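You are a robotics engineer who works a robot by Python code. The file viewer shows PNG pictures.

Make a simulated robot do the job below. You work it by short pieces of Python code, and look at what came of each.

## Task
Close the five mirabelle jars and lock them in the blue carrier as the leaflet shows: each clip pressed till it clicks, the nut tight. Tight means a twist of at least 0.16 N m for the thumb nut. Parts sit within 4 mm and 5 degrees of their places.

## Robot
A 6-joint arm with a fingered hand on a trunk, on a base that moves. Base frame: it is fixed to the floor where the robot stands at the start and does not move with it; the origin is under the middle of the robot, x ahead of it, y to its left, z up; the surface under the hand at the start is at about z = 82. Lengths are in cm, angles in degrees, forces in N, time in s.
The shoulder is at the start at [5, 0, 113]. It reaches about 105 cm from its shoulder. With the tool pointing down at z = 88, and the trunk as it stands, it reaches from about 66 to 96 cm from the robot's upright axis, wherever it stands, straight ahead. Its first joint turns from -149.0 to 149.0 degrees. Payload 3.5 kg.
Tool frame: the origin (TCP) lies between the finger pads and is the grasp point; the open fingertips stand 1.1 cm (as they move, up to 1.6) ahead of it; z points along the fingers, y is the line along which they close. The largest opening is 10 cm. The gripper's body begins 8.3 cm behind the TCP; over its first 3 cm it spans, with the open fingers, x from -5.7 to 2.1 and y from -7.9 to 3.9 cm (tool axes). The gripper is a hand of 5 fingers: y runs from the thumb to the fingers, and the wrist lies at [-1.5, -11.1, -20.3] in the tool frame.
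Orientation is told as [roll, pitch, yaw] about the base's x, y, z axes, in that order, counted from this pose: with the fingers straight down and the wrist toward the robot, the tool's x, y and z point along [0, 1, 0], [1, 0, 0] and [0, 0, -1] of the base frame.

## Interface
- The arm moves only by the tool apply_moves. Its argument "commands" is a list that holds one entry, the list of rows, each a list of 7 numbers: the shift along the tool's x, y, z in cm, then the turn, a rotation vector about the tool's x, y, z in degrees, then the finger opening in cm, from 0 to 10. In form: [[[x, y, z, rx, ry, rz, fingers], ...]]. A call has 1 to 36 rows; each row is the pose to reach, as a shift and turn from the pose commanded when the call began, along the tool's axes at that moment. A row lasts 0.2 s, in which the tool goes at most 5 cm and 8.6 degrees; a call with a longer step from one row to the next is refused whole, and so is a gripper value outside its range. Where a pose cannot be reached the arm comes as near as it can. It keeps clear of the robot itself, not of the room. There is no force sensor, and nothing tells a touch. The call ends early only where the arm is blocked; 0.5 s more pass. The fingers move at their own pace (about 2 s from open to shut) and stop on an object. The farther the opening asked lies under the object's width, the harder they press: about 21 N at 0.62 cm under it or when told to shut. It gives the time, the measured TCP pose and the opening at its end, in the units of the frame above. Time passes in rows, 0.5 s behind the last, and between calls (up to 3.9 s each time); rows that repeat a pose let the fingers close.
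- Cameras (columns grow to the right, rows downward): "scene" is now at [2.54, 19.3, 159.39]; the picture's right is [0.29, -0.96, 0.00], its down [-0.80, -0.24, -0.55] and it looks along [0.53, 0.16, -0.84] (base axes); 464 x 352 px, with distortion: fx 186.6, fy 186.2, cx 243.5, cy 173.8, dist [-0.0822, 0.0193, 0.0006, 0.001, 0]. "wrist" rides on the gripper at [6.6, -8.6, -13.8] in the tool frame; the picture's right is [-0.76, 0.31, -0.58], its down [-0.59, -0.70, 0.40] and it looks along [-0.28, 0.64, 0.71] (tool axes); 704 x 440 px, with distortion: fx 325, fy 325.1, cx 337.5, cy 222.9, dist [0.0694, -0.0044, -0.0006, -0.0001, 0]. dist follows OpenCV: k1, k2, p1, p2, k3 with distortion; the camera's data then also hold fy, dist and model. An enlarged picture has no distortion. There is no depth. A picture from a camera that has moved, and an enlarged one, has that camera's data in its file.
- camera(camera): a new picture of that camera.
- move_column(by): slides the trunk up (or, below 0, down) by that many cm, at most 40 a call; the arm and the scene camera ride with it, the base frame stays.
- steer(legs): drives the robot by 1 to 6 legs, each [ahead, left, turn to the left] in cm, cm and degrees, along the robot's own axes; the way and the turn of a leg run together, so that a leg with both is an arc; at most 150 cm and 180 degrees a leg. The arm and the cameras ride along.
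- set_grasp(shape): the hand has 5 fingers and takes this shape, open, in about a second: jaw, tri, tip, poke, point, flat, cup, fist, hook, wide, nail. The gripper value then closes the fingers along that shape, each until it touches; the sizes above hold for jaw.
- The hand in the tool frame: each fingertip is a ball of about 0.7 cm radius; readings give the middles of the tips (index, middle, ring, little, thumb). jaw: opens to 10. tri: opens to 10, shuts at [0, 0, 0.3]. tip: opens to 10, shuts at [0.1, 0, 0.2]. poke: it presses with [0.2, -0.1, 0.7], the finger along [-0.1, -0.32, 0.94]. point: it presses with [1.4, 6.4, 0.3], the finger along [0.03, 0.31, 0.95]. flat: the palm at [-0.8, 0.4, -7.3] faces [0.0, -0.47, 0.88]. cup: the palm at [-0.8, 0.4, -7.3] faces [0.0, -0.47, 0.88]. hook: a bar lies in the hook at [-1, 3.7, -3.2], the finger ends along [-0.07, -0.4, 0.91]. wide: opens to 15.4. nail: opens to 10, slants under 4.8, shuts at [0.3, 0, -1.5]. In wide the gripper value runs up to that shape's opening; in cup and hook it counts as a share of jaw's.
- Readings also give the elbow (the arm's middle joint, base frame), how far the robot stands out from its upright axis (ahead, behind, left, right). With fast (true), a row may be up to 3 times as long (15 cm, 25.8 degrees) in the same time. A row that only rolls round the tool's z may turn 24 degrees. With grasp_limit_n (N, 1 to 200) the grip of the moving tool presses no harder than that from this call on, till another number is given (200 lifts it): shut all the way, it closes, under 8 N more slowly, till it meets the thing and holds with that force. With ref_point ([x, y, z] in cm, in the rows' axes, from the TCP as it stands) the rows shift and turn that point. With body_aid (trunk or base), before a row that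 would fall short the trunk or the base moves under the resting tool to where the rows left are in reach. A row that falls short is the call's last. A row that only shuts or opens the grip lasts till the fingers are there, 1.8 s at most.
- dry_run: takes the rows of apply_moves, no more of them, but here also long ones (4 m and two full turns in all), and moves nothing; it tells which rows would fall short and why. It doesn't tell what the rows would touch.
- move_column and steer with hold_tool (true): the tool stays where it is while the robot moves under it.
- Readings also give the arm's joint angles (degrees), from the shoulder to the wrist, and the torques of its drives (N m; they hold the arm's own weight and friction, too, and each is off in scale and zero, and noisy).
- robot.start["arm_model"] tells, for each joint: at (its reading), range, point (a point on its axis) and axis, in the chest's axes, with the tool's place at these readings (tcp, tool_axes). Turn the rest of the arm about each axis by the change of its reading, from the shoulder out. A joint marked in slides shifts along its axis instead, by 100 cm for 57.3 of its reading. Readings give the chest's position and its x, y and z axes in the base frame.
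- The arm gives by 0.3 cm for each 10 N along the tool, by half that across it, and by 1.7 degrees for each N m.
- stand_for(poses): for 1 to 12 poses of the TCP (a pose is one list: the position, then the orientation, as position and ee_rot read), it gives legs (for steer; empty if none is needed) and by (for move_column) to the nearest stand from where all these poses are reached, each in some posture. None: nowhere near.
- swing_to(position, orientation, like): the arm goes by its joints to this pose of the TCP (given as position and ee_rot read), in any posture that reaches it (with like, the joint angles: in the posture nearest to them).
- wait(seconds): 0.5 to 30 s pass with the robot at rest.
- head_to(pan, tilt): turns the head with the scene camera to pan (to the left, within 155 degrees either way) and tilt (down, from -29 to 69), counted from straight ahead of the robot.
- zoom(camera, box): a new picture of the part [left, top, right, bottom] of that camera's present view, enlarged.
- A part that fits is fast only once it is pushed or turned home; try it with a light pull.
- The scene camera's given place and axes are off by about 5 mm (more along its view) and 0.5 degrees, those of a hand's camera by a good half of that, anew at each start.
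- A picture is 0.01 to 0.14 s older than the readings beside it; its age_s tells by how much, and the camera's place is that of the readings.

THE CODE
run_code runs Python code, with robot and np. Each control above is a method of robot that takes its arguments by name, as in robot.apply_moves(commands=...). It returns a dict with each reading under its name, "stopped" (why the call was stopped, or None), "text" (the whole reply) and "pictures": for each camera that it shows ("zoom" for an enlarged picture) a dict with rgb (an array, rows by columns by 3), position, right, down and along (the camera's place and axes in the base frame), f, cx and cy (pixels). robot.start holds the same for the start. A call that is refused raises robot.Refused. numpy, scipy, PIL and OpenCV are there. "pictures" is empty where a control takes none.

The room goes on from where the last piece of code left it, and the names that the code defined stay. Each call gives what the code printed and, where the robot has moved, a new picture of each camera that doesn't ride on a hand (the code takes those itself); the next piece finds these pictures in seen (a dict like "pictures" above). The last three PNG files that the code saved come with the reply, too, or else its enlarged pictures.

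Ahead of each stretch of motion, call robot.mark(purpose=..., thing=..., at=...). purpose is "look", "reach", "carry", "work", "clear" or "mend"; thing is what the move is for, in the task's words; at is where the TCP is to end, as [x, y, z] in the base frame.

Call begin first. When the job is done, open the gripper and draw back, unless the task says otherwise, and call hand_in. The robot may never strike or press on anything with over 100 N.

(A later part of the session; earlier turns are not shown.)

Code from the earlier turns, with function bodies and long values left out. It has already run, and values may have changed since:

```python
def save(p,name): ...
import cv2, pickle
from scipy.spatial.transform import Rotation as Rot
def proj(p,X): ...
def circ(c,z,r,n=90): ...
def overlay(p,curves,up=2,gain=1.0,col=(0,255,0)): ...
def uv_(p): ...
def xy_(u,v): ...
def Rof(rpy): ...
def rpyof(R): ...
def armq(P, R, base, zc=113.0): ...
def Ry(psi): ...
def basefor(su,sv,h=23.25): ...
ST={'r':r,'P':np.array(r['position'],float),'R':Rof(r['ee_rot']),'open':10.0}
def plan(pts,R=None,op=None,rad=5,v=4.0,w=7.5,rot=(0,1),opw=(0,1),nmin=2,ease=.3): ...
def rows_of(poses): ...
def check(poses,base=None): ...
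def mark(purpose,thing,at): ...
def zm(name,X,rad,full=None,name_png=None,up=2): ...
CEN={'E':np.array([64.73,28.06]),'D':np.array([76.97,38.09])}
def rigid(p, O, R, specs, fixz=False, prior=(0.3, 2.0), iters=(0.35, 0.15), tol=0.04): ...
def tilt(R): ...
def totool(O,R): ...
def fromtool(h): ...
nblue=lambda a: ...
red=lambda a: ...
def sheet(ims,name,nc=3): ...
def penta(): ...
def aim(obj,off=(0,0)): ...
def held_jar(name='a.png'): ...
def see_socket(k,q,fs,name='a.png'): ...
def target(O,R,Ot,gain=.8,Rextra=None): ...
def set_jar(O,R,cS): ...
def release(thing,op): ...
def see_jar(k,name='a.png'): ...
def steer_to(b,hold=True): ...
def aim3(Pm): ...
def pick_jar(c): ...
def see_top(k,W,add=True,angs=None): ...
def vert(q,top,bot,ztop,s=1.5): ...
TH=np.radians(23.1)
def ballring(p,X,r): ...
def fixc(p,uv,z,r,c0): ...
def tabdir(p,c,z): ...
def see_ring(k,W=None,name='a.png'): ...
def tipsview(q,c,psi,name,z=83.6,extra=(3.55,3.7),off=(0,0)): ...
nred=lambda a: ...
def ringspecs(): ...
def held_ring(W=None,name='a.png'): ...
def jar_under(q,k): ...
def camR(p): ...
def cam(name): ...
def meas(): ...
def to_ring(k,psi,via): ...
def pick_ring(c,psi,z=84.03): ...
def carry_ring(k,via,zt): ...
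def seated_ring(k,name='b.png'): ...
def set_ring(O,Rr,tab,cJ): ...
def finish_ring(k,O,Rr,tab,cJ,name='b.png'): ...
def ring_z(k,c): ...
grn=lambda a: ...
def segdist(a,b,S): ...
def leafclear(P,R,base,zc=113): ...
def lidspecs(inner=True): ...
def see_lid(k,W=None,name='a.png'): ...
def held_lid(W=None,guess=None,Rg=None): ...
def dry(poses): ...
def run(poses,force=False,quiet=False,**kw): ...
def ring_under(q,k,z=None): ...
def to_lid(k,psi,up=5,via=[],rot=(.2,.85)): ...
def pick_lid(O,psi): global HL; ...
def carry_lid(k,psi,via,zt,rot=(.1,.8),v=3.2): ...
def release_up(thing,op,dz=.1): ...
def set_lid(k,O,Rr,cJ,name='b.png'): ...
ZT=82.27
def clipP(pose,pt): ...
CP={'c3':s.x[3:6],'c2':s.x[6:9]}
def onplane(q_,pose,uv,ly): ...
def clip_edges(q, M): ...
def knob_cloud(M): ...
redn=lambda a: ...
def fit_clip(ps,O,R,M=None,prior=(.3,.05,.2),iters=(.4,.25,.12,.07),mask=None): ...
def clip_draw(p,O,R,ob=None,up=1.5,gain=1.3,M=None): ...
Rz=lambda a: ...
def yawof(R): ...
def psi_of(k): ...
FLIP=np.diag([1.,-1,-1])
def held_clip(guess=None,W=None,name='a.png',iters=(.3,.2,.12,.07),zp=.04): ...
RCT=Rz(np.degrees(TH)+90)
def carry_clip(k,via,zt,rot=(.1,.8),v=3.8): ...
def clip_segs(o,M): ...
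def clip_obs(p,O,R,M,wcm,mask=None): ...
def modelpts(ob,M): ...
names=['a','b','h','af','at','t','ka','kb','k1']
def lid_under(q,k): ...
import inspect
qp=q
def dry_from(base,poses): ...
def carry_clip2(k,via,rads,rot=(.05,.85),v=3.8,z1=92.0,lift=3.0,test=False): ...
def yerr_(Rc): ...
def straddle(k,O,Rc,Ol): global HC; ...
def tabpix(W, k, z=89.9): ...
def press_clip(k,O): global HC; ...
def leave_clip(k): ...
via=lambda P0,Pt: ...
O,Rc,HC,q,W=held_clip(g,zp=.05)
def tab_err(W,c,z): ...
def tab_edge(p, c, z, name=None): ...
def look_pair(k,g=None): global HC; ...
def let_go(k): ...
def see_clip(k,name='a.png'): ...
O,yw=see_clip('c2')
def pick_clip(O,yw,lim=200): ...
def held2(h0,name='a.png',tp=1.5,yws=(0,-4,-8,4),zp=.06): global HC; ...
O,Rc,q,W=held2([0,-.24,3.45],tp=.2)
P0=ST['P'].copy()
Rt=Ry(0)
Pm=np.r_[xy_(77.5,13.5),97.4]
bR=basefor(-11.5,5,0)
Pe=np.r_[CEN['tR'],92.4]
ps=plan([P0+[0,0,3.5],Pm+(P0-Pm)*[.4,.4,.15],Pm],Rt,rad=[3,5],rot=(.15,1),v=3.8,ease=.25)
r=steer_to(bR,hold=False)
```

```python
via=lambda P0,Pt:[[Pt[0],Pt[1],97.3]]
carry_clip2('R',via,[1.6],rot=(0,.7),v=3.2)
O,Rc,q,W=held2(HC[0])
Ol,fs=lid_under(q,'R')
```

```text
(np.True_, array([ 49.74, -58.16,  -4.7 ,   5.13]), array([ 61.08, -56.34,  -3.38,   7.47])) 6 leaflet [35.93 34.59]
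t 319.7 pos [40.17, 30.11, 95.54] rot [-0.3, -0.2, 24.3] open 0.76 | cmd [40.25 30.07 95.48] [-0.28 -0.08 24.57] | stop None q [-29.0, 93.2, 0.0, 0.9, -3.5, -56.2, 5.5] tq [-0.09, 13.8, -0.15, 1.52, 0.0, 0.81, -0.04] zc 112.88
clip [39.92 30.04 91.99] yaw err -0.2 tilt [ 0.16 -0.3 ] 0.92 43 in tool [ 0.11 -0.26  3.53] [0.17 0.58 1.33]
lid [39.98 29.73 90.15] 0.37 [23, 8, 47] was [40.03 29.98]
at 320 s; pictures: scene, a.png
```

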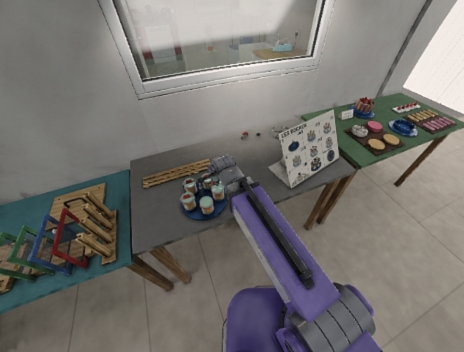

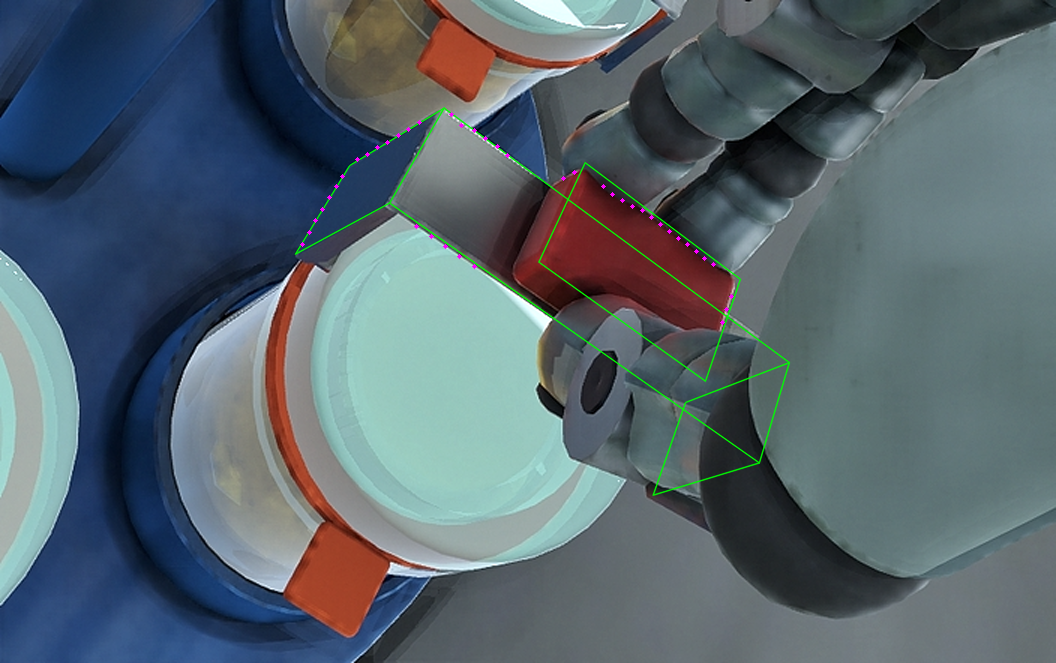

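```python
def straddle(k,O,Rc,Ol,z=89.5):
    Pt,Rt=target(O,Rc,[*Ol[:2],z],Rextra=Rz(-yerr_(Rc)))
    mark('carry','clip',Pt-[0,0,.7])
    r=run(plan([[Pt[0],Pt[1],ST['P'][2]-.3],Pt],Rt,v=.55,rad=.2,rot=(0,.3)))
    O,Rc,q,W=held2(HC[0])
    try: Ol2,fs=lid_under(q,k)
    except Exception as e: Ol2=Ol
    return O,Rc,Ol2,q
O,Rc,Ol,q=straddle('R',O,Rc,Ol)
```

```text
t 322.3 pos [40.3, 29.76, 92.89] rot [-0.3, -0.2, 24.8] open 0.76 | cmd [40.3  29.77 92.99] [-0.55 -0.1  24.72] | stop None q [-28.5, 90.3, 0.0, 0.9, -2.9, -53.3, 4.5] tq [-0.05, 14.31, 0.03, -0.72, -0.04, 0.79, -0.11] zc 112.88
clip [40.09 29.94 89.36] yaw err -1.0 tilt [ 0.94 -1.68] 0.96 42 in tool [ 0.26 -0.2   3.53] [0.32 2.18 2.68]
lid [40.08 29.89 90.07] 0.63 [24, 5, 40] was [40.03 29.98]
at 322 s; pictures: scene, a.png
```

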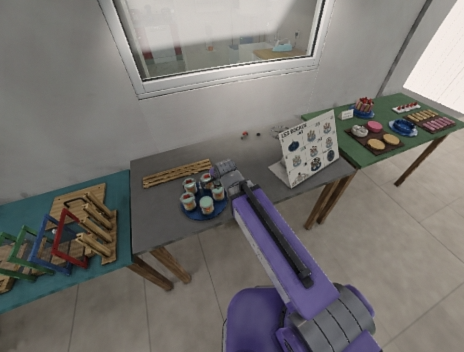

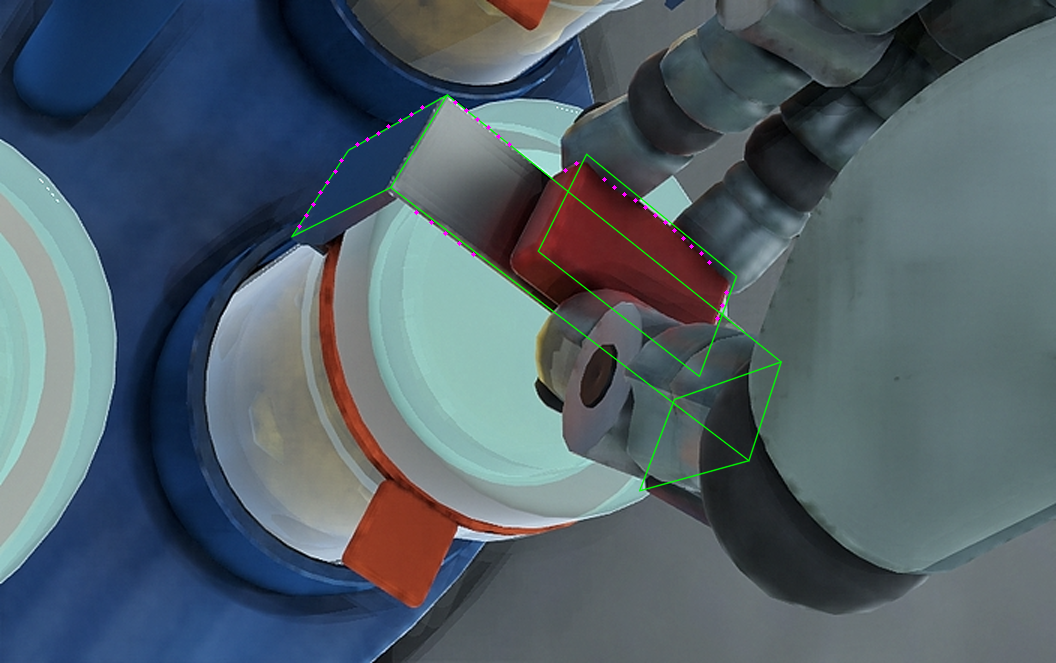

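```python
def press_clip(k,O,Rc,Ol):
    Pt,Rt=target(O,Rc,[*Ol[:2],88.2],gain=.6,Rextra=Rz(-yerr_(Rc))); Pt[:2]=ST['P'][:2]+np.clip(Pt[:2]-ST['P'][:2],-.15,.15)
    mark('work','clip',Pt)
    r=run(plan([Pt],Rt,v=.35,ease=.15,rot=(0,.3)))
    O1,Rc,q1,W1,te=look_pair(k); save(overlay(q1,[],1.5,1.3),'b.png')
    return O1,Rc,te
O,Rc,te=press_clip('R',O,Rc,Ol); print(ST['r']['fingertips'])
```

```text
t 323.6 pos [40.16, 29.79, 92.36] rot [-1.6, -0.1, 25.7] open 0.81 | cmd [40.26 29.8  91.83] [-1.7  -0.19 25.69] | stop None q [-29.0, 89.6, 0.0, 0.9, -4.1, -52.5, 4.2] tq [-0.5, 5.56, -0.23, 0.14, 0.04, -0.69, -0.28] zc 113.06
clip [40.01 29.86 88.83] yaw err 2.9 tilt [0.23 0.13] 1.0 42 in tool [ 0.26 -0.2   3.49] [ 0.39  1.56 -0.36]
tab (array([-2.1, -2. ]), np.float64(0.5), np.float64(1.22))
[[0.88, 1.11, 0.32], [-0.88, 1.09, 0.37], [-2.35, -1.98, -5.44], [-3.18, -1.67, -6.32], [-0.01, -1.4, 0.22]]
at 324 s; pictures: scene, a.png, b.png
```

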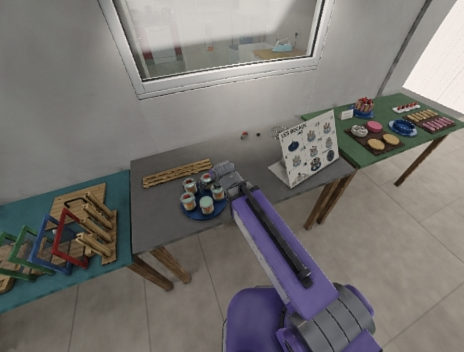

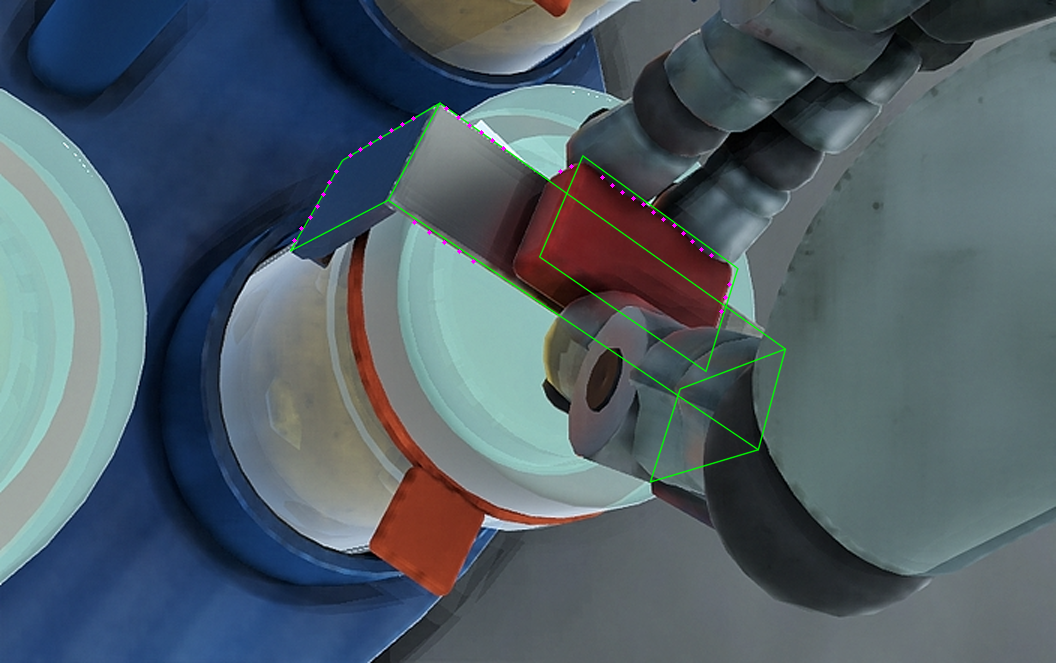

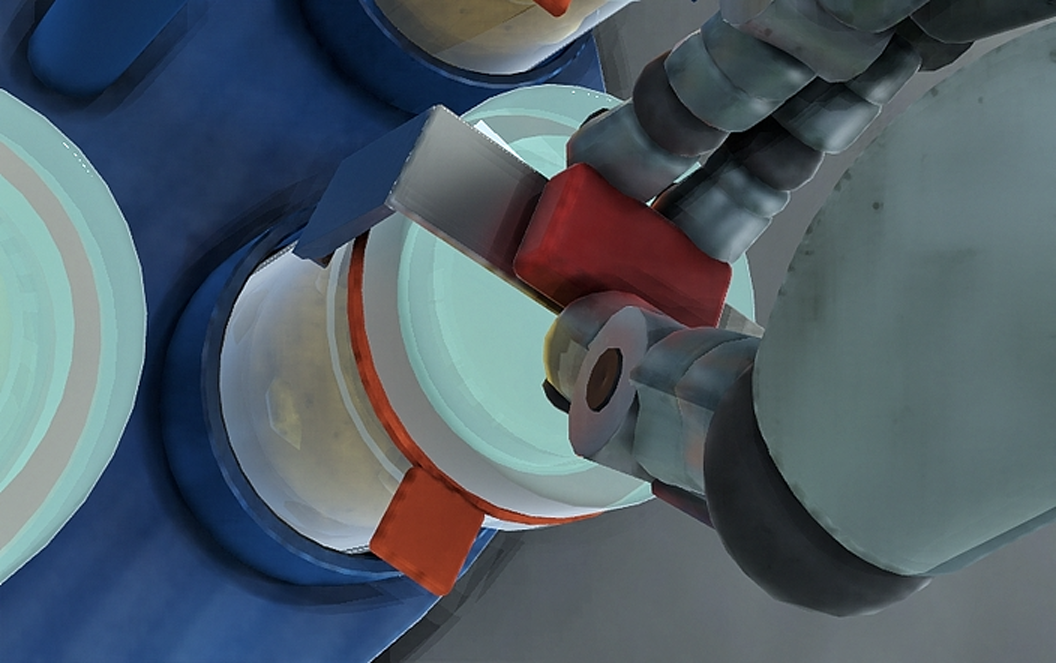

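```python
def pull_clip(k):
    Pt=ST['P']+[0,0,1.05]; mark('work','clip',Pt)
    r=run(plan([Pt],v=.4,ease=0))
    O,Rc,q,W,te=look_pair(k); return O,Rc,te
O,Rc,te=pull_clip('R')
```

```text
t 324.7 pos [40.44, 29.76, 92.72] rot [-1.6, -0.1, 25.7] open 1.08 | cmd [40.26 29.8  92.88] [-1.7  -0.19 25.69] | stop None q [-29.0, 90.2, 0.0, 0.9, -4.1, -53.1, 4.2] tq [-0.3, 14.02, 0.12, -0.57, 0.01, 0.77, -0.17] zc 113.06
clip [40.03 29.82 89.2 ] yaw err 7.6 tilt [ 0.14 -0.64] 1.0 42 in tool [ 0.29 -0.3   3.49] [-0.11  2.25 -5.04]
tab (array([-0.2, -0. ]), np.float64(-0.3), np.float64(1.2))
at 325 s; pictures: scene, a.png
```

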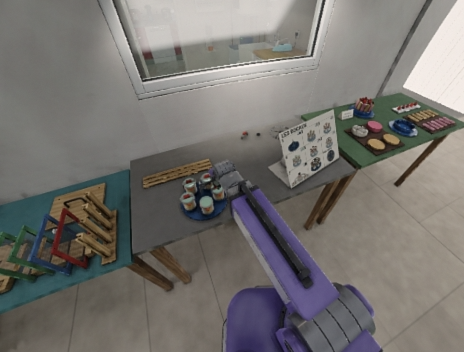

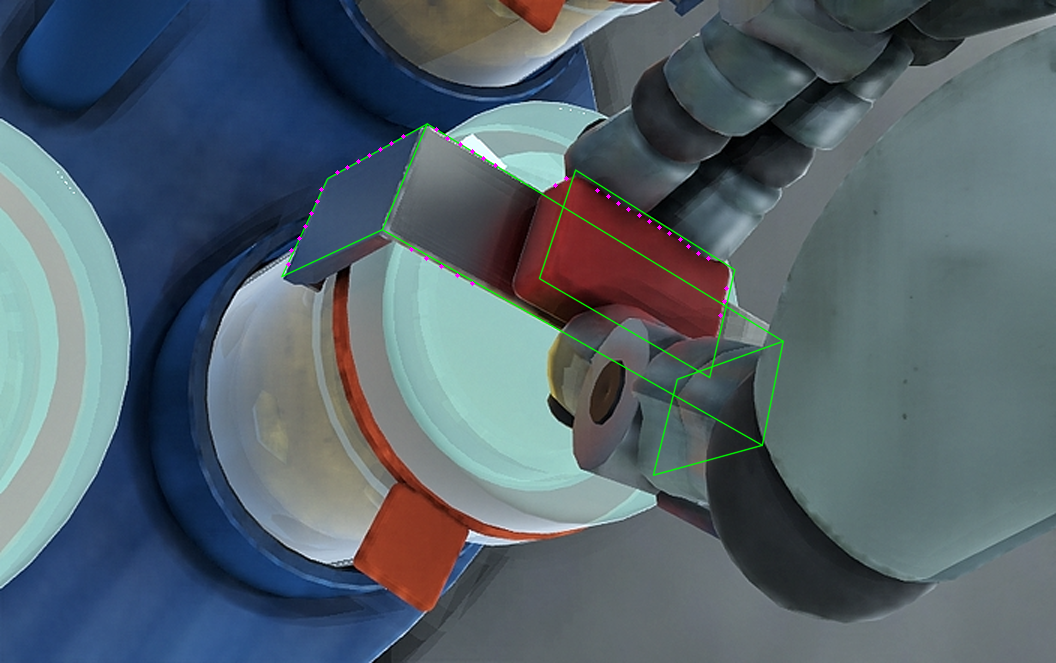

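```python
Pt,Rt=target(O,Rc,[O[0],O[1],91.8],gain=.6,Rextra=Rz(-5.0)); mark('mend','clip',Pt)
r=run(plan([Pt],Rt,v=1.0,rot=(.2,1)))
O,Rc,q,W=held2(HC[0]); Ol,fs=lid_under(q,'R'); print(r['fingertips'])
```

```text
t 326.0 pos [40.24, 29.78, 95.32] rot [-2.0, 0.1, 20.4] open 0.99 | cmd [40.25 29.79 95.48] [-2.08 -0.1  20.69] | stop None q [-30.2, 93.3, 0.0, 1.0, -8.9, -57.2, 11.4] tq [-0.53, 15.34, 0.0, 0.98, -0.15, 0.68, -0.1] zc 113.07
clip [39.92 29.81 91.98] yaw err -2.5 tilt [-0.27  1.  ] 1.0 41 in tool [ 0.29 -0.31  3.41] [-0.    0.98 -0.21]
lid [39.99 29.82 90.16] 0.41 [24, 8, 45] was [40.03 29.98]
[[0.97, 1.12, 0.31], [-0.59, 1.11, 0.38], [-2.35, -1.98, -5.44], [-3.18, -1.67, -6.32], [0.17, -1.45, 0.28]]
at 326 s; pictures: scene, a.png
```

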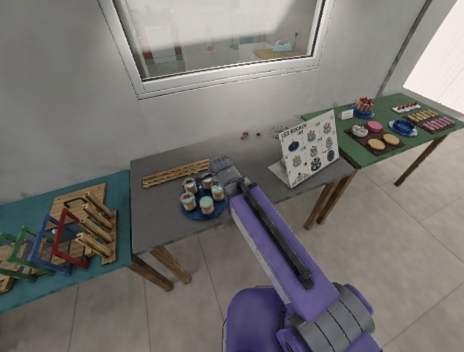

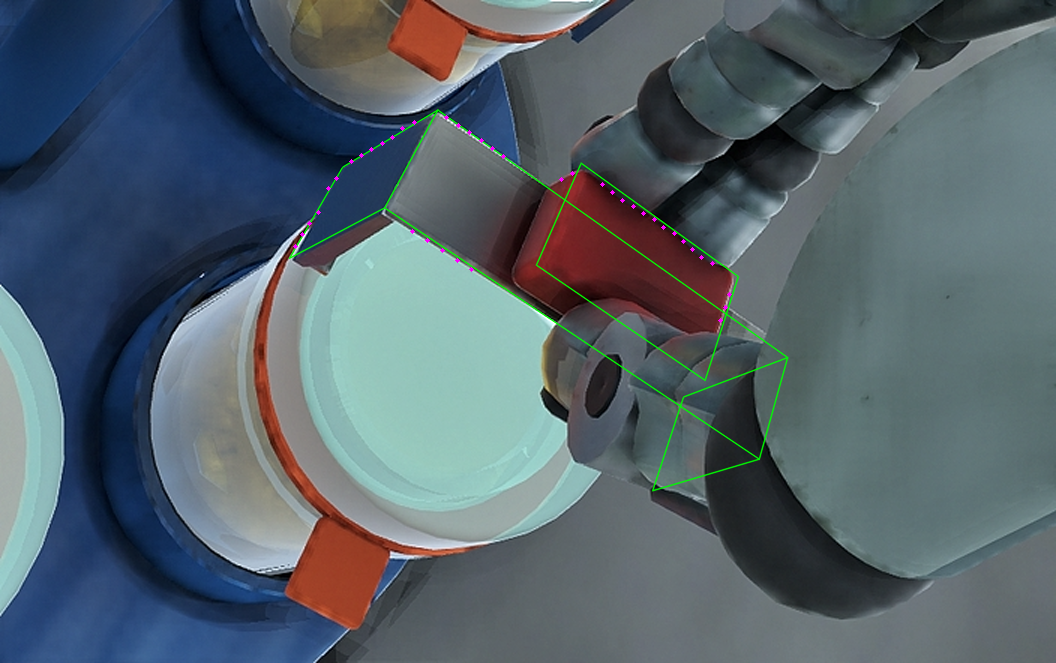

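```python
def rest_clip(k,O,Rc,Ol,z=88.72,y0=0):
    Pt,Rt=target(O,Rc,[*Ol[:2],z],Rextra=Rz(y0-yerr_(Rc)))
    mark('work','clip',Pt)
    r=run(plan([[Pt[0],Pt[1],ST['P'][2]-.3],Pt],Rt,v=.6,rad=.2,rot=(0,.3)))
    O,Rc,q,W,te=look_pair(k)
    try: Ol2,fs=lid_under(q,k)
    except Exception as e: Ol2=Ol
    return O,Rc,Ol2,te
O,Rc,Ol,te=rest_clip('R',O,Rc,Ol,y0=-.5)
```

```text
t 327.7 pos [40.3, 29.75, 92.41] rot [-1.2, -0.2, 22.5] open 1.06 | cmd [40.34 29.77 92.21] [-1.26 -0.18 22.65] | stop None q [-29.4, 89.7, 0.0, 0.9, -6.4, -52.9, 8.6] tq [-0.35, 10.49, -0.29, -0.87, -0.1, 0.18, -0.23] zc 113.08
clip [39.99 29.78 88.92] yaw err -5.1 tilt [-0.04  0.61] 0.94 43 in tool [ 0.18 -0.26  3.46] [0.39 0.57 4.51]
tab (array([ 0., -0.]), np.float64(2.0), np.float64(1.22))
lid [40.1  29.77 90.01] 0.72 [24, 38] was [40.03 29.98]
at 328 s; pictures: scene, a.png
```

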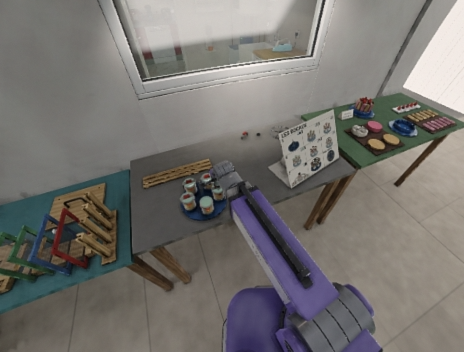

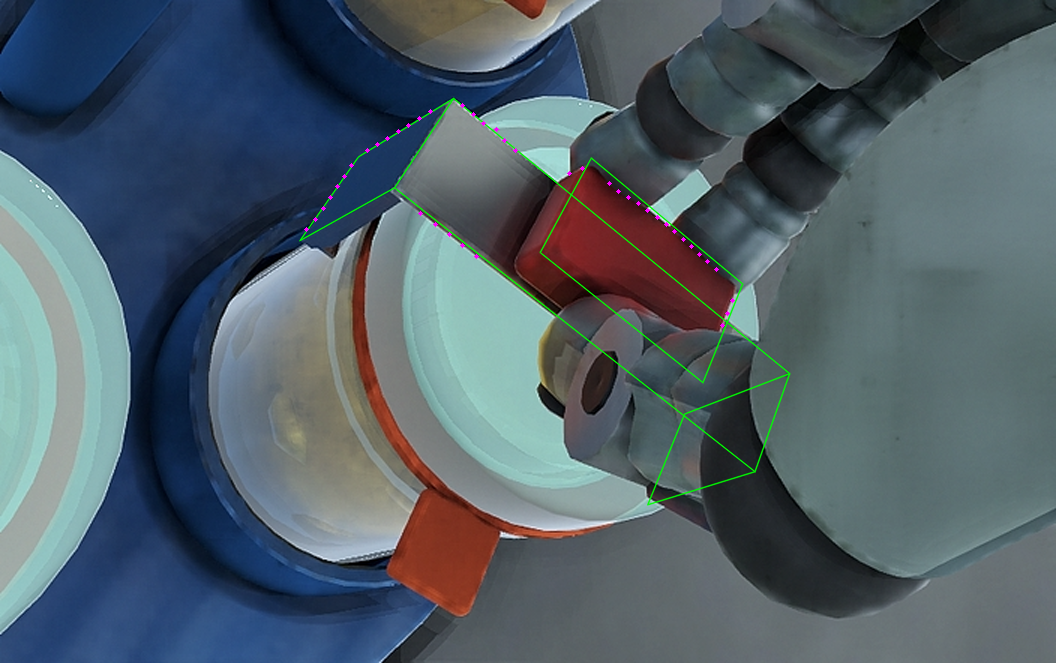

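```python
P0=ST['P'].copy(); R0=ST['R'].copy(); mark('work','clip',P0)
r=run([(P0+[0,0,.1],Rz(2.3)@R0,0),(P0+[0.03,0,.1],Rz(4.6)@R0,0),(P0+[0.03,0,0],Rz(4.6)@R0,0)])
O,Rc,q,W,te=look_pair('R'); print(r['fingertips'])
```

```text
t 328.7 pos [40.44, 29.71, 92.31] rot [-1.1, -0.1, 27.2] open 1.06 | cmd [40.37 29.77 92.21] [0.  0.  4.6] | stop None q [-28.3, 89.7, 0.0, 1.0, -2.0, -52.6, 1.4] tq [1.24, 9.89, -0.29, 0.26, -0.26, 0.02, -0.27] zc 112.97
clip [39.98 29.7  89.37] yaw err 6.7 tilt [-2.66  2.53] 0.71 37 in tool [ 0.35 -0.38  2.96] [-0.64 -1.8   8.7 ]
tab (array([-2.,  0.]), np.float64(2.3), np.float64(1.18))
[[0.76, 1.15, 0.26], [-0.92, 1.09, 0.35], [-2.35, -1.98, -5.44], [-3.18, -1.67, -6.32], [-0.04, -1.44, 0.33]]
at 329 s; pictures: scene, a.png
```

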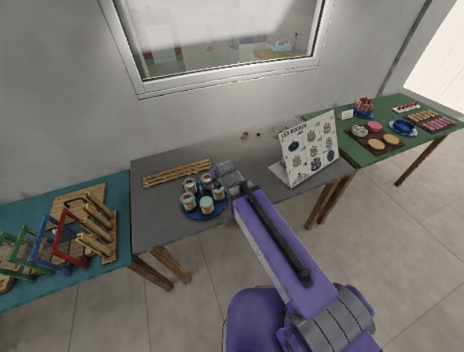

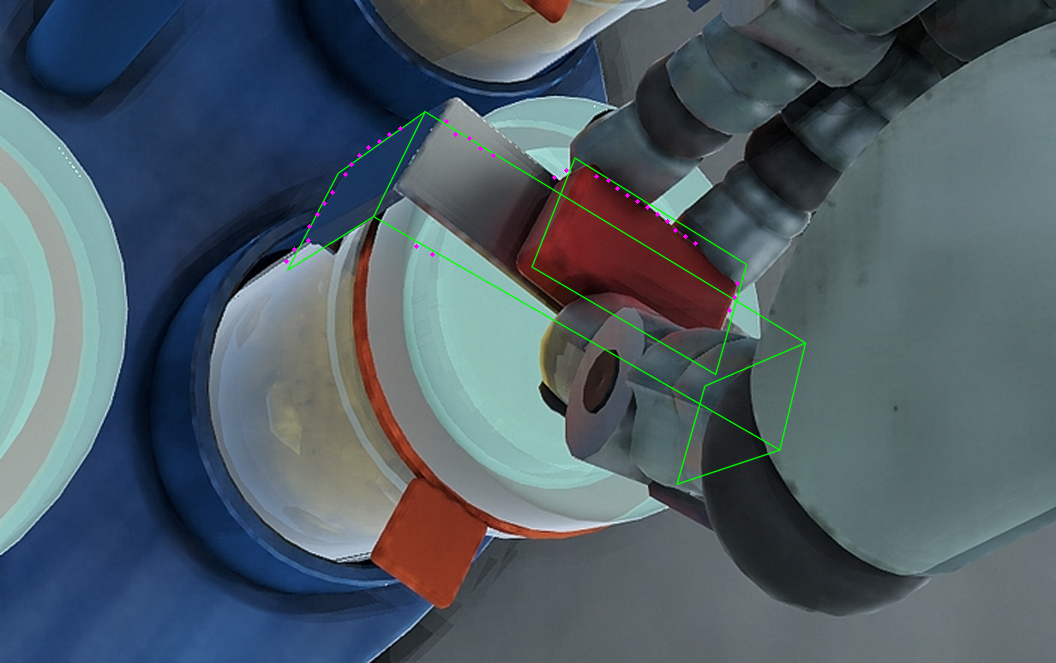

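```python
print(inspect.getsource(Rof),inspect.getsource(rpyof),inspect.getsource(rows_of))
R0=np.array([[0,1,0],[1,0,0],[0,0,-1.]])
print(rpyof(ST['R'])); ST['set']=None
HC=(np.array([.18,-.26,3.46]),FLIP)
O,Rc,q,W,te=look_pair('R')
import builtins
# which globals do my helpers depend on?
fn={k:v for k,v in globals().items() if inspect.isfunction(v)}
used=set()
for k,v in fn.items():
    def names(c):
        s=set(c.co_names)
        for cc in c.co_consts:
            if inspect.iscode(cc): s|=names(cc)
        return s
    used|={n for n in names(v.__code__) if n in globals() and not inspect.isfunction(globals()[n]) and not inspect.ismodule(globals()[n])}
print(sorted(used))
```

```text
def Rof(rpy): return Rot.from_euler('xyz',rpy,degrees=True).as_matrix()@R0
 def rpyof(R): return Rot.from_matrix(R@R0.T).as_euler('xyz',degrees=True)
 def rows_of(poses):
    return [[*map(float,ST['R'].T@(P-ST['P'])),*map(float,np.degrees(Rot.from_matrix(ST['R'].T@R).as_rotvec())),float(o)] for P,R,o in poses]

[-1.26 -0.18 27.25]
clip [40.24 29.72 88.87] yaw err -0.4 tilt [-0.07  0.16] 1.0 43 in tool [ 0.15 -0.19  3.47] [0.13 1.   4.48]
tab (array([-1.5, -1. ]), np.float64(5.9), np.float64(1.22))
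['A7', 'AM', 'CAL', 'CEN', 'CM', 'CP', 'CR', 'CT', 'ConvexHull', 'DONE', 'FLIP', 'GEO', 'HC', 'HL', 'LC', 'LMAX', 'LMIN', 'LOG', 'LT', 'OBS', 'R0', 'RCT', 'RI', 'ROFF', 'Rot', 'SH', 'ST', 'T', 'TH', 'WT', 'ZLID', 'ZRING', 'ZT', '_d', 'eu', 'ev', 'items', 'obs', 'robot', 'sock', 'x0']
at 329 s; pictures: a.png
```

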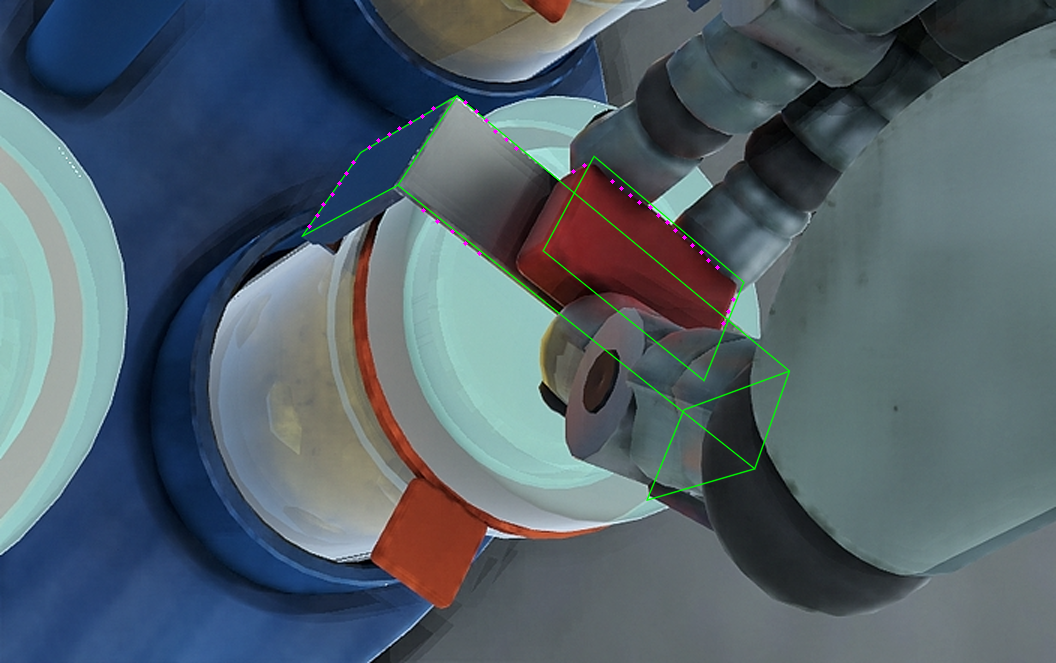

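```python
Pt=ST['P']+[0,0,-.65]; mark('work','clip',Pt)
r=run(plan([Pt],v=.33,ease=0))
O,Rc,q1,W1,te=look_pair('R'); save(overlay(q1,[],1.5,1.3),'b.png')
Pt=ST['P']+[0,0,1.3]; mark('work','clip',Pt)
r=run(plan([Pt],v=.45,ease=0))
O,Rc,q,W,te=look_pair('R')
```

```text
t 329.5 pos [40.35, 29.73, 92.36] rot [-1.1, -0.1, 27.2] open 1.24 | cmd [40.37 29.77 91.56] [-1.26 -0.18 27.25] | stop None q [-28.3, 89.6, 0.0, 1.0, -1.9, -52.6, 1.2] tq [-0.24, 2.41, -0.25, 0.26, -0.19, -1.1, -0.29] zc 112.96
clip [40.2  29.69 88.85] yaw err 0.1 tilt [0.35 0.41] 0.94 43 in tool [ 0.13 -0.18  3.46] [0.59 0.93 3.97]
tab (array([0., 0.]), np.float64(5.8), np.float64(1.22))
t 330.5 pos [40.4, 29.73, 92.87] rot [-1.3, 0.0, 27.3] open 1.2 | cmd [40.37 29.77 92.86] [-1.26 -0.18 27.25] | stop None q [-28.3, 90.2, 0.0, 0.9, -2.0, -53.1, 1.2] tq [0.23, 13.74, -0.09, -0.04, 0.05, 0.89, -0.13] zc 113.0
clip [40.21 29.79 89.31] yaw err -1.3 tilt [0.75 0.59] 0.94 43 in tool [ 0.21 -0.2   3.48] [1.05 1.05 5.48]
tab (array([-0.7, -2. ]), np.float64(1.7), np.float64(1.18))
at 331 s; pictures: scene, b.png, a.png
```

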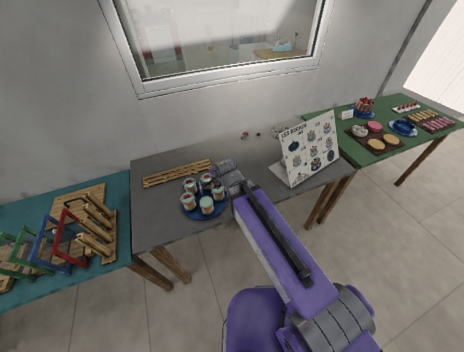

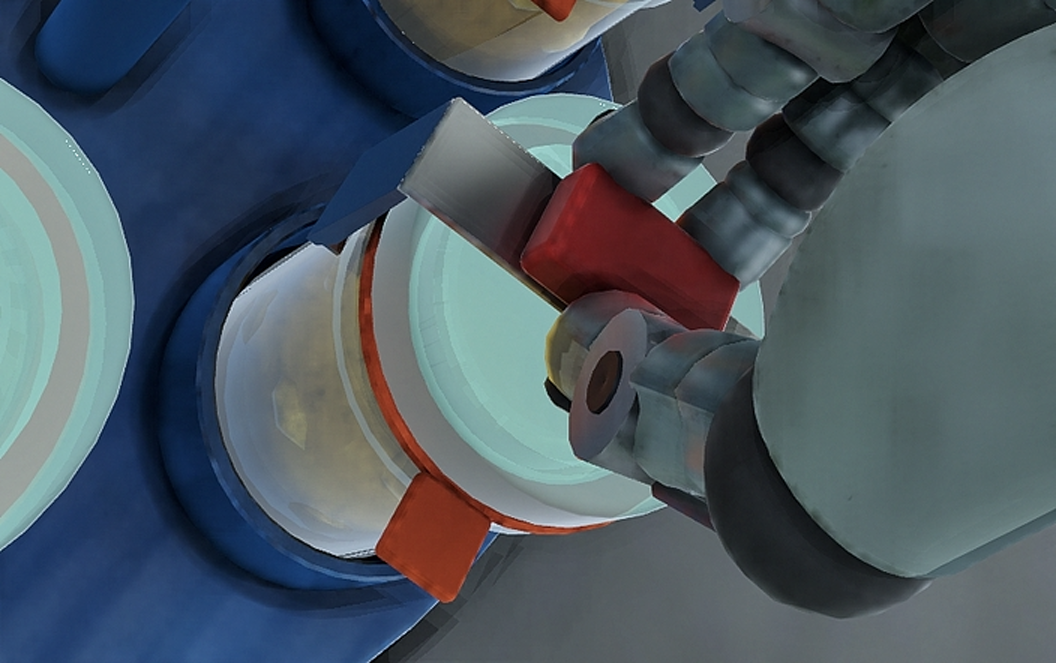

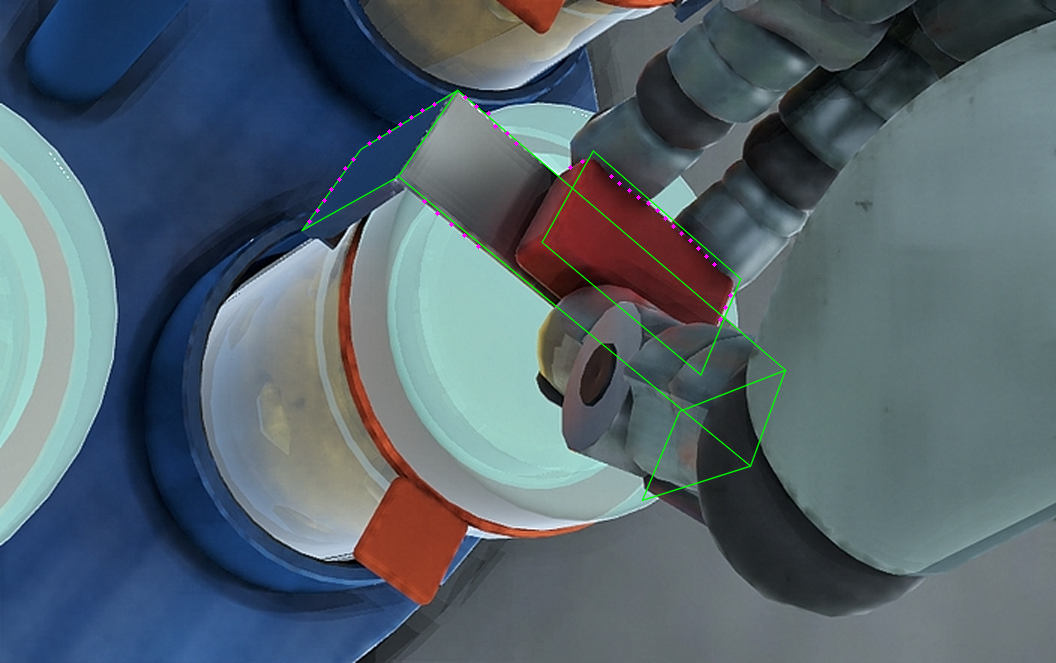

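```python
def clipfit_in(qq,h0,yws=(0,4,-4)):
    P,R=qq['tcp']; best=None
    for yw0 in yws:
        O=P+R@np.asarray(h0); Rc=R@Rot.from_rotvec(np.radians([-.4,-.7,yw0])).as_matrix()@FLIP
        O,Rc,ob,e=fit_clip(qq,O,Rc,prior=(.2,.06,1.5),iters=(.25,.15,.1,.07),mask=lambda P,K:(P[:,0]>.75)|((K==1)&(P[:,1]<0)))
        sc=e*len(ob[0]['P'])
        if best is None or sc>best[0]: best=(sc,O,Rc)
    return best[1:]
def unroll(qq,c,z0,z1,rr,a0,a1,s=120):
    a=np.radians(np.linspace(a0,a1,900)); z=np.linspace(z1,z0,int((z1-z0)*s))
    X=np.stack(np.broadcast_arrays(c[0]+rr*np.cos(a)[None],c[1]+rr*np.sin(a)[None],z[:,None]),-1)
    uv=proj(qq,X).astype(np.float32); im=cv2.remap(np.ascontiguousarray(qq['rgb']),uv[...,0],uv[...,1],cv2.INTER_CUBIC)
    im=np.clip(im*1.4,0,255).astype(np.uint8)
    for zz in np.arange(np.ceil(z0*2)/2,z1,.5):
        v=int((z1-zz)*s); cv2.line(im,(0,v),(25,v),(0,255,0),1); cv2.putText(im,'%.1f'%zz,(28,v+4),0,.45,(0,255,0),1)
    return im
ims=[]
for qq,h0 in ((qp,[-.17,-.2,3.5]),(q1,[.13,-.18,3.46])):
    O_,R_=clipfit_in(qq,h0); print(O_,tilt(R_))
    ims.append(unroll(qq,O_,O_[2]-.5,O_[2]+2.7,2.85,100,250))
save(np.vstack(ims),'a.png')
save(overlay(qp,[],1.8,1.3),'b.png'); save(overlay(q1,[],1.8,1.3),'c.png')
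```

```text
[34.6  43.11 88.85] [-0.15 -0.38]
[40.2  29.69 88.85] [0.33 0.43]
at 331 s; pictures: a.png, b.png, c.png
```

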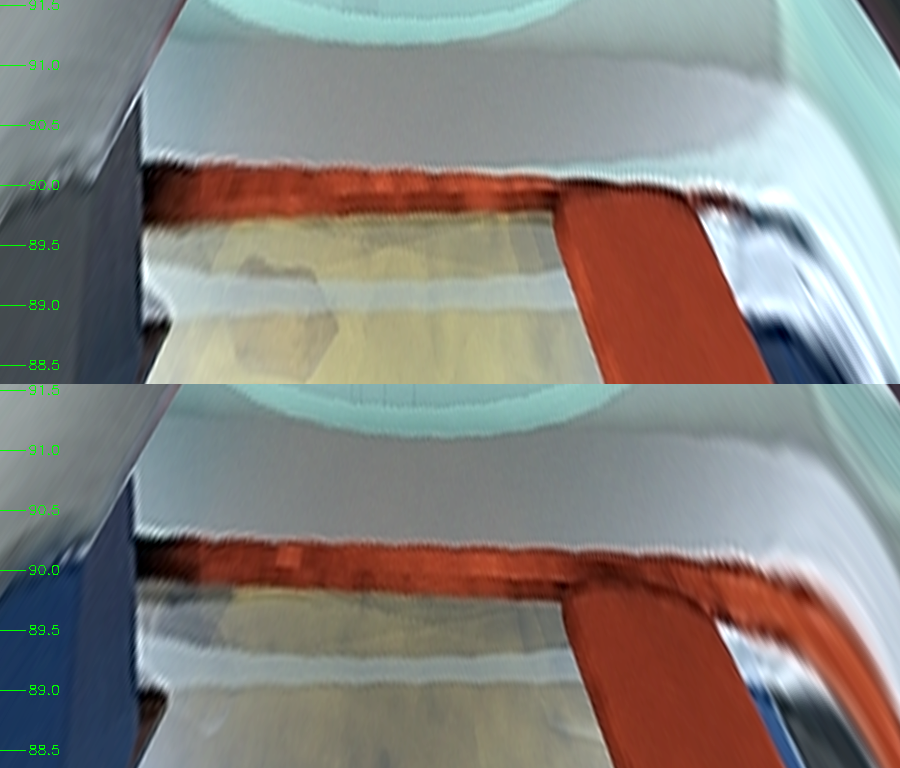

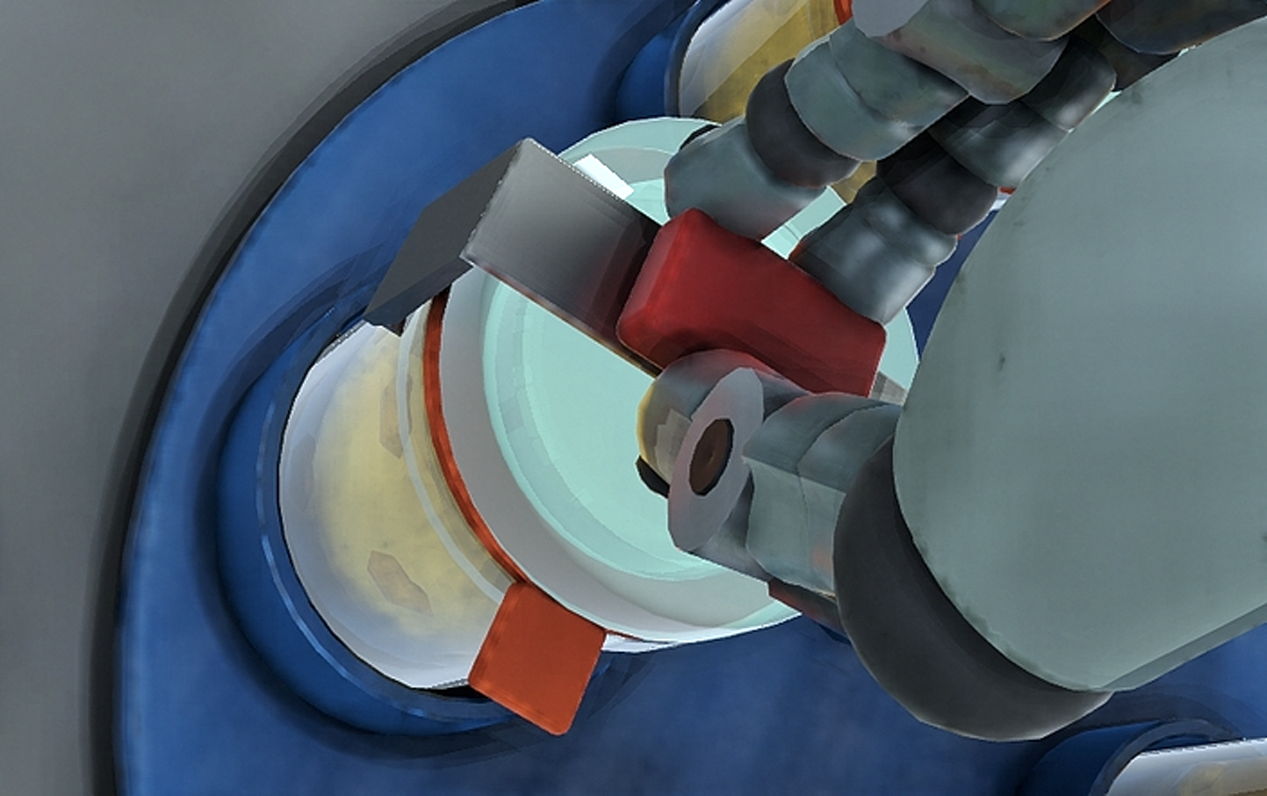

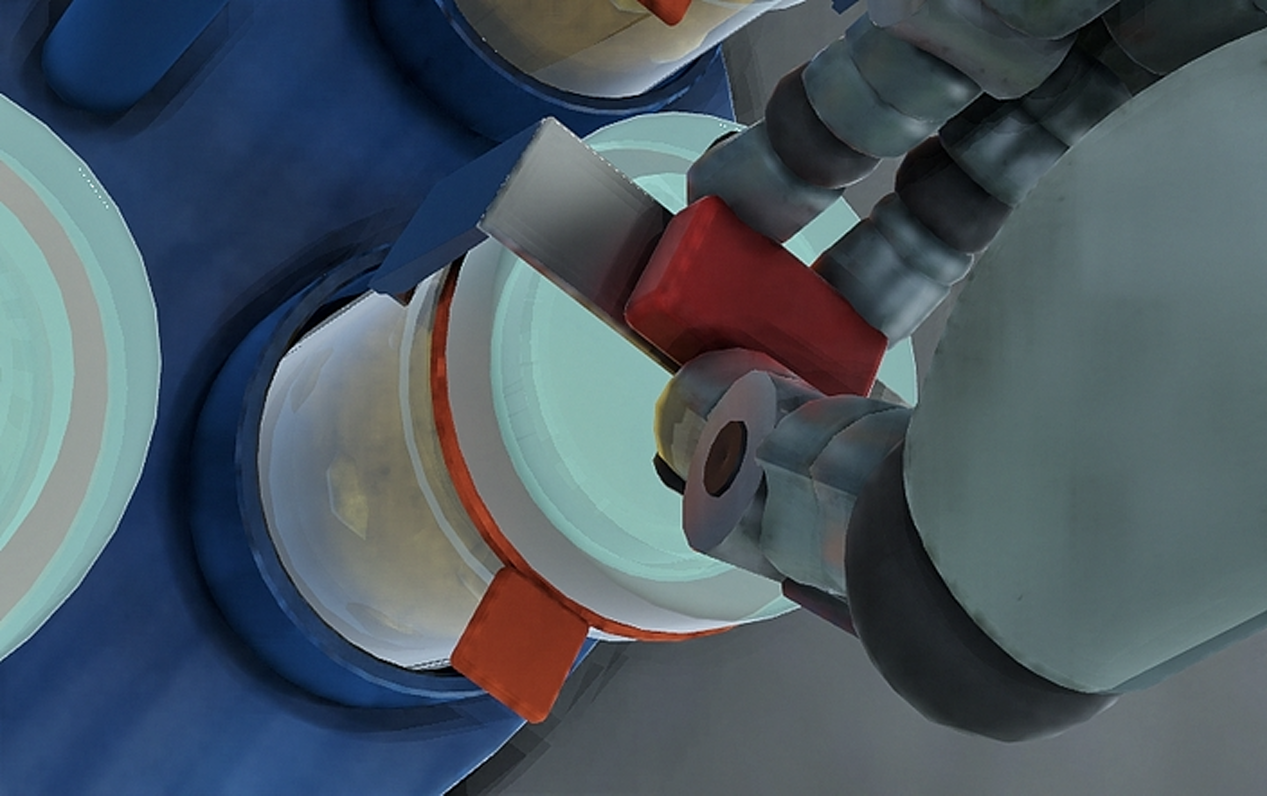

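```python
Pa=ST['P']+[0,0,-.45]; Rr=Rz(1.0)@ST['R']; mark('mend','clip',Pa)
r=run([(Pa+[0,0,.2],Rr,0),(Pa,Rr,0),(Pa,Rr,0),(Pa,Rr,2.5)])
def loose_clip(k,name='a.png'):
    W=cam('wrist'); q=zm('wrist',[*CEN['t'+k],90.5],4.6,W); best=None
    for y in (-4,0,4):
        O,Rc,ob,e=fit_clip(q,[*CEN['t'+k],88.85],Rz(y)@RCT,prior=(.2,.06,1),iters=(.3,.2,.12,.07),mask=lambda P,K:(P[:,0]>.75)|((K==1)&(P[:,1]<0)))
        sc=e*len(ob[0]['P'])
        if best is None or sc>best[0]: best=(sc,O,Rc,ob,e)
    sc,O,Rc,ob,e=best
    print('clip',O,round(yerr_(Rc),1),tilt(Rc),e,'in tool',totool(O,Rc)[0]); save(clip_draw(q,O,Rc,ob[0],1.5),name)
    try:
        pz=zm('wrist',np.r_[CEN['t'+k]+3.5*np.array([np.cos(TH+np.pi),np.sin(TH+np.pi)]),89.95],1.8,W); print('tab',tab_edge(pz,CEN['t'+k],89.95))
    except Exception as ex: print('tab?',ex)
    return O,Rc,q
O,Rc,q=loose_clip('R'); Ol,fs=lid_under(q,'R'); print(r['fingertips'])
```

```text
t 332.6 pos [40.34, 29.7, 92.37] rot [-1.3, 0.2, 28.1] open 2.62 | cmd [40.37 29.77 92.41] [-1.26 -0.18 28.25] | stop None q [-28.2, 89.8, 0.0, 1.0, -1.3, -52.8, 0.1] tq [0.15, 13.72, -0.33, -0.09, -0.01, 0.88, -0.11] zc 113.01
clip [40.38 29.83 88.9 ] 0.7 [ 0.06 -0.56] 1.0 in tool [ 0.17 -0.03  3.5 ]
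tab (array([0., 0.]), np.float64(5.5), np.float64(1.22))
lid [39.96 29.78 89.91] 1.0 [8, 37] was [40.03 29.98]
[[0.87, 2.13, 0.41], [-0.88, 1.8, 0.32], [-2.44, -1.67, -4.18], [-3.32, -1.63, -4.92], [-0.03, -1.91, 0.16]]
at 333 s; pictures: scene, a.png
```

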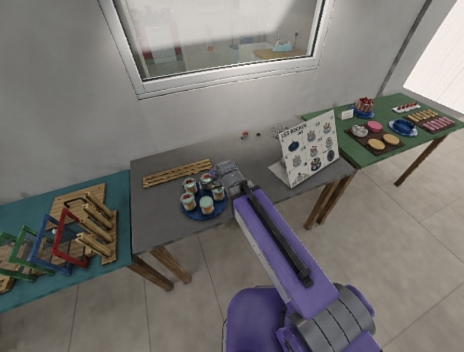

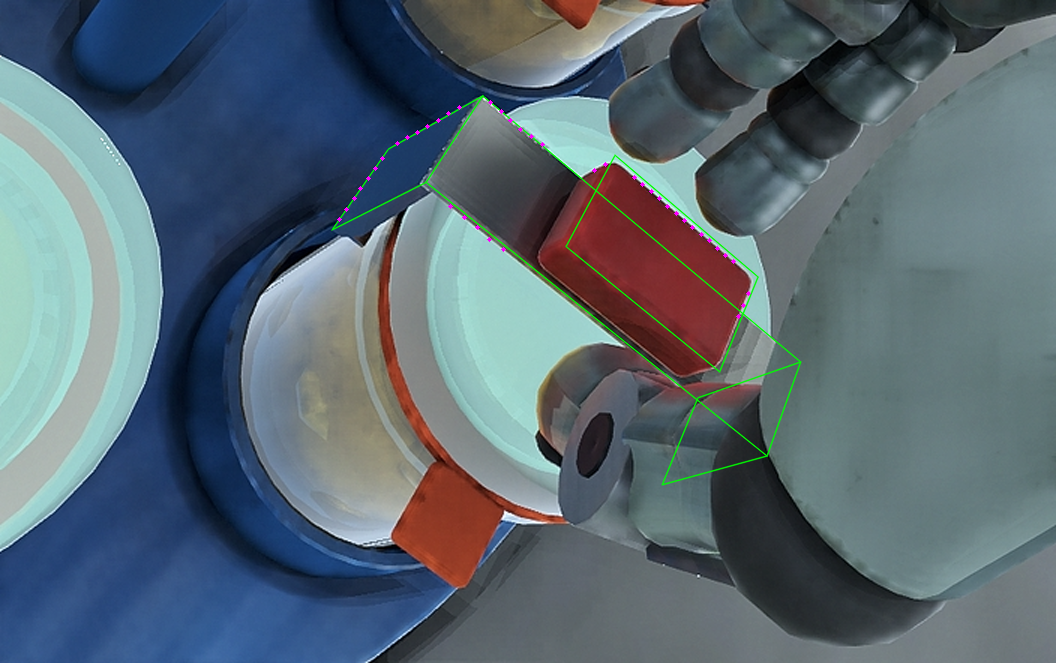

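```python
def lid_at(q,c0,name=None):
    sp=[(0,2.85,None,lambda q_:np.r_[np.linspace(140,185,20),np.linspace(222,235,6)]),(1.2,2.85,None,lambda q_:np.r_[np.linspace(62,82,8),np.linspace(-50,-20,10)]),(.7,2.2,None,lambda q_:np.linspace(145,225,30))]
    O_,R_,fs,e=rigid(q,[*c0[:2],90.08],np.eye(3),sp,prior=(.05,.1),iters=(.25,.15,.08)); print('lid',O_,round(e,2),[len(f['uv']) for f in fs])
    if name:
        im=overlay(q,[circ(O_,O_[2],2.85,90),circ(O_,O_[2]+1.2,2.85,90)],1.8,1.2)
        for f in fs:
            for u in (f['uv']+.5)*1.8-.5: cv2.circle(im,(int(round(u[0])),int(round(u[1]))),2,(255,0,255),-1)
        save(im,name)
    return O_
Ol=lid_at(q,[40.2,29.7],'a.png')
O_,R_=clipfit_in(qp,[-.17,-.2,3.5]); print('L clip',O_); lid_at(qp,O_,'b.png')
O_,R_=clipfit_in(q1,[.13,-.18,3.46]); print('R2 clip',O_); lid_at(q1,O_,'c.png')
```

```text
lid [40.36 29.75 90.05] 0.6 [25, 17, 26]
L clip [34.6  43.11 88.85]
lid [34.62 43.06 90.04] 0.51 [26, 13, 29]
R2 clip [40.2  29.69 88.85]
lid [40.28 29.63 90.02] 0.47 [26, 14, 29]
at 333 s; pictures: a.png, b.png, c.png
```

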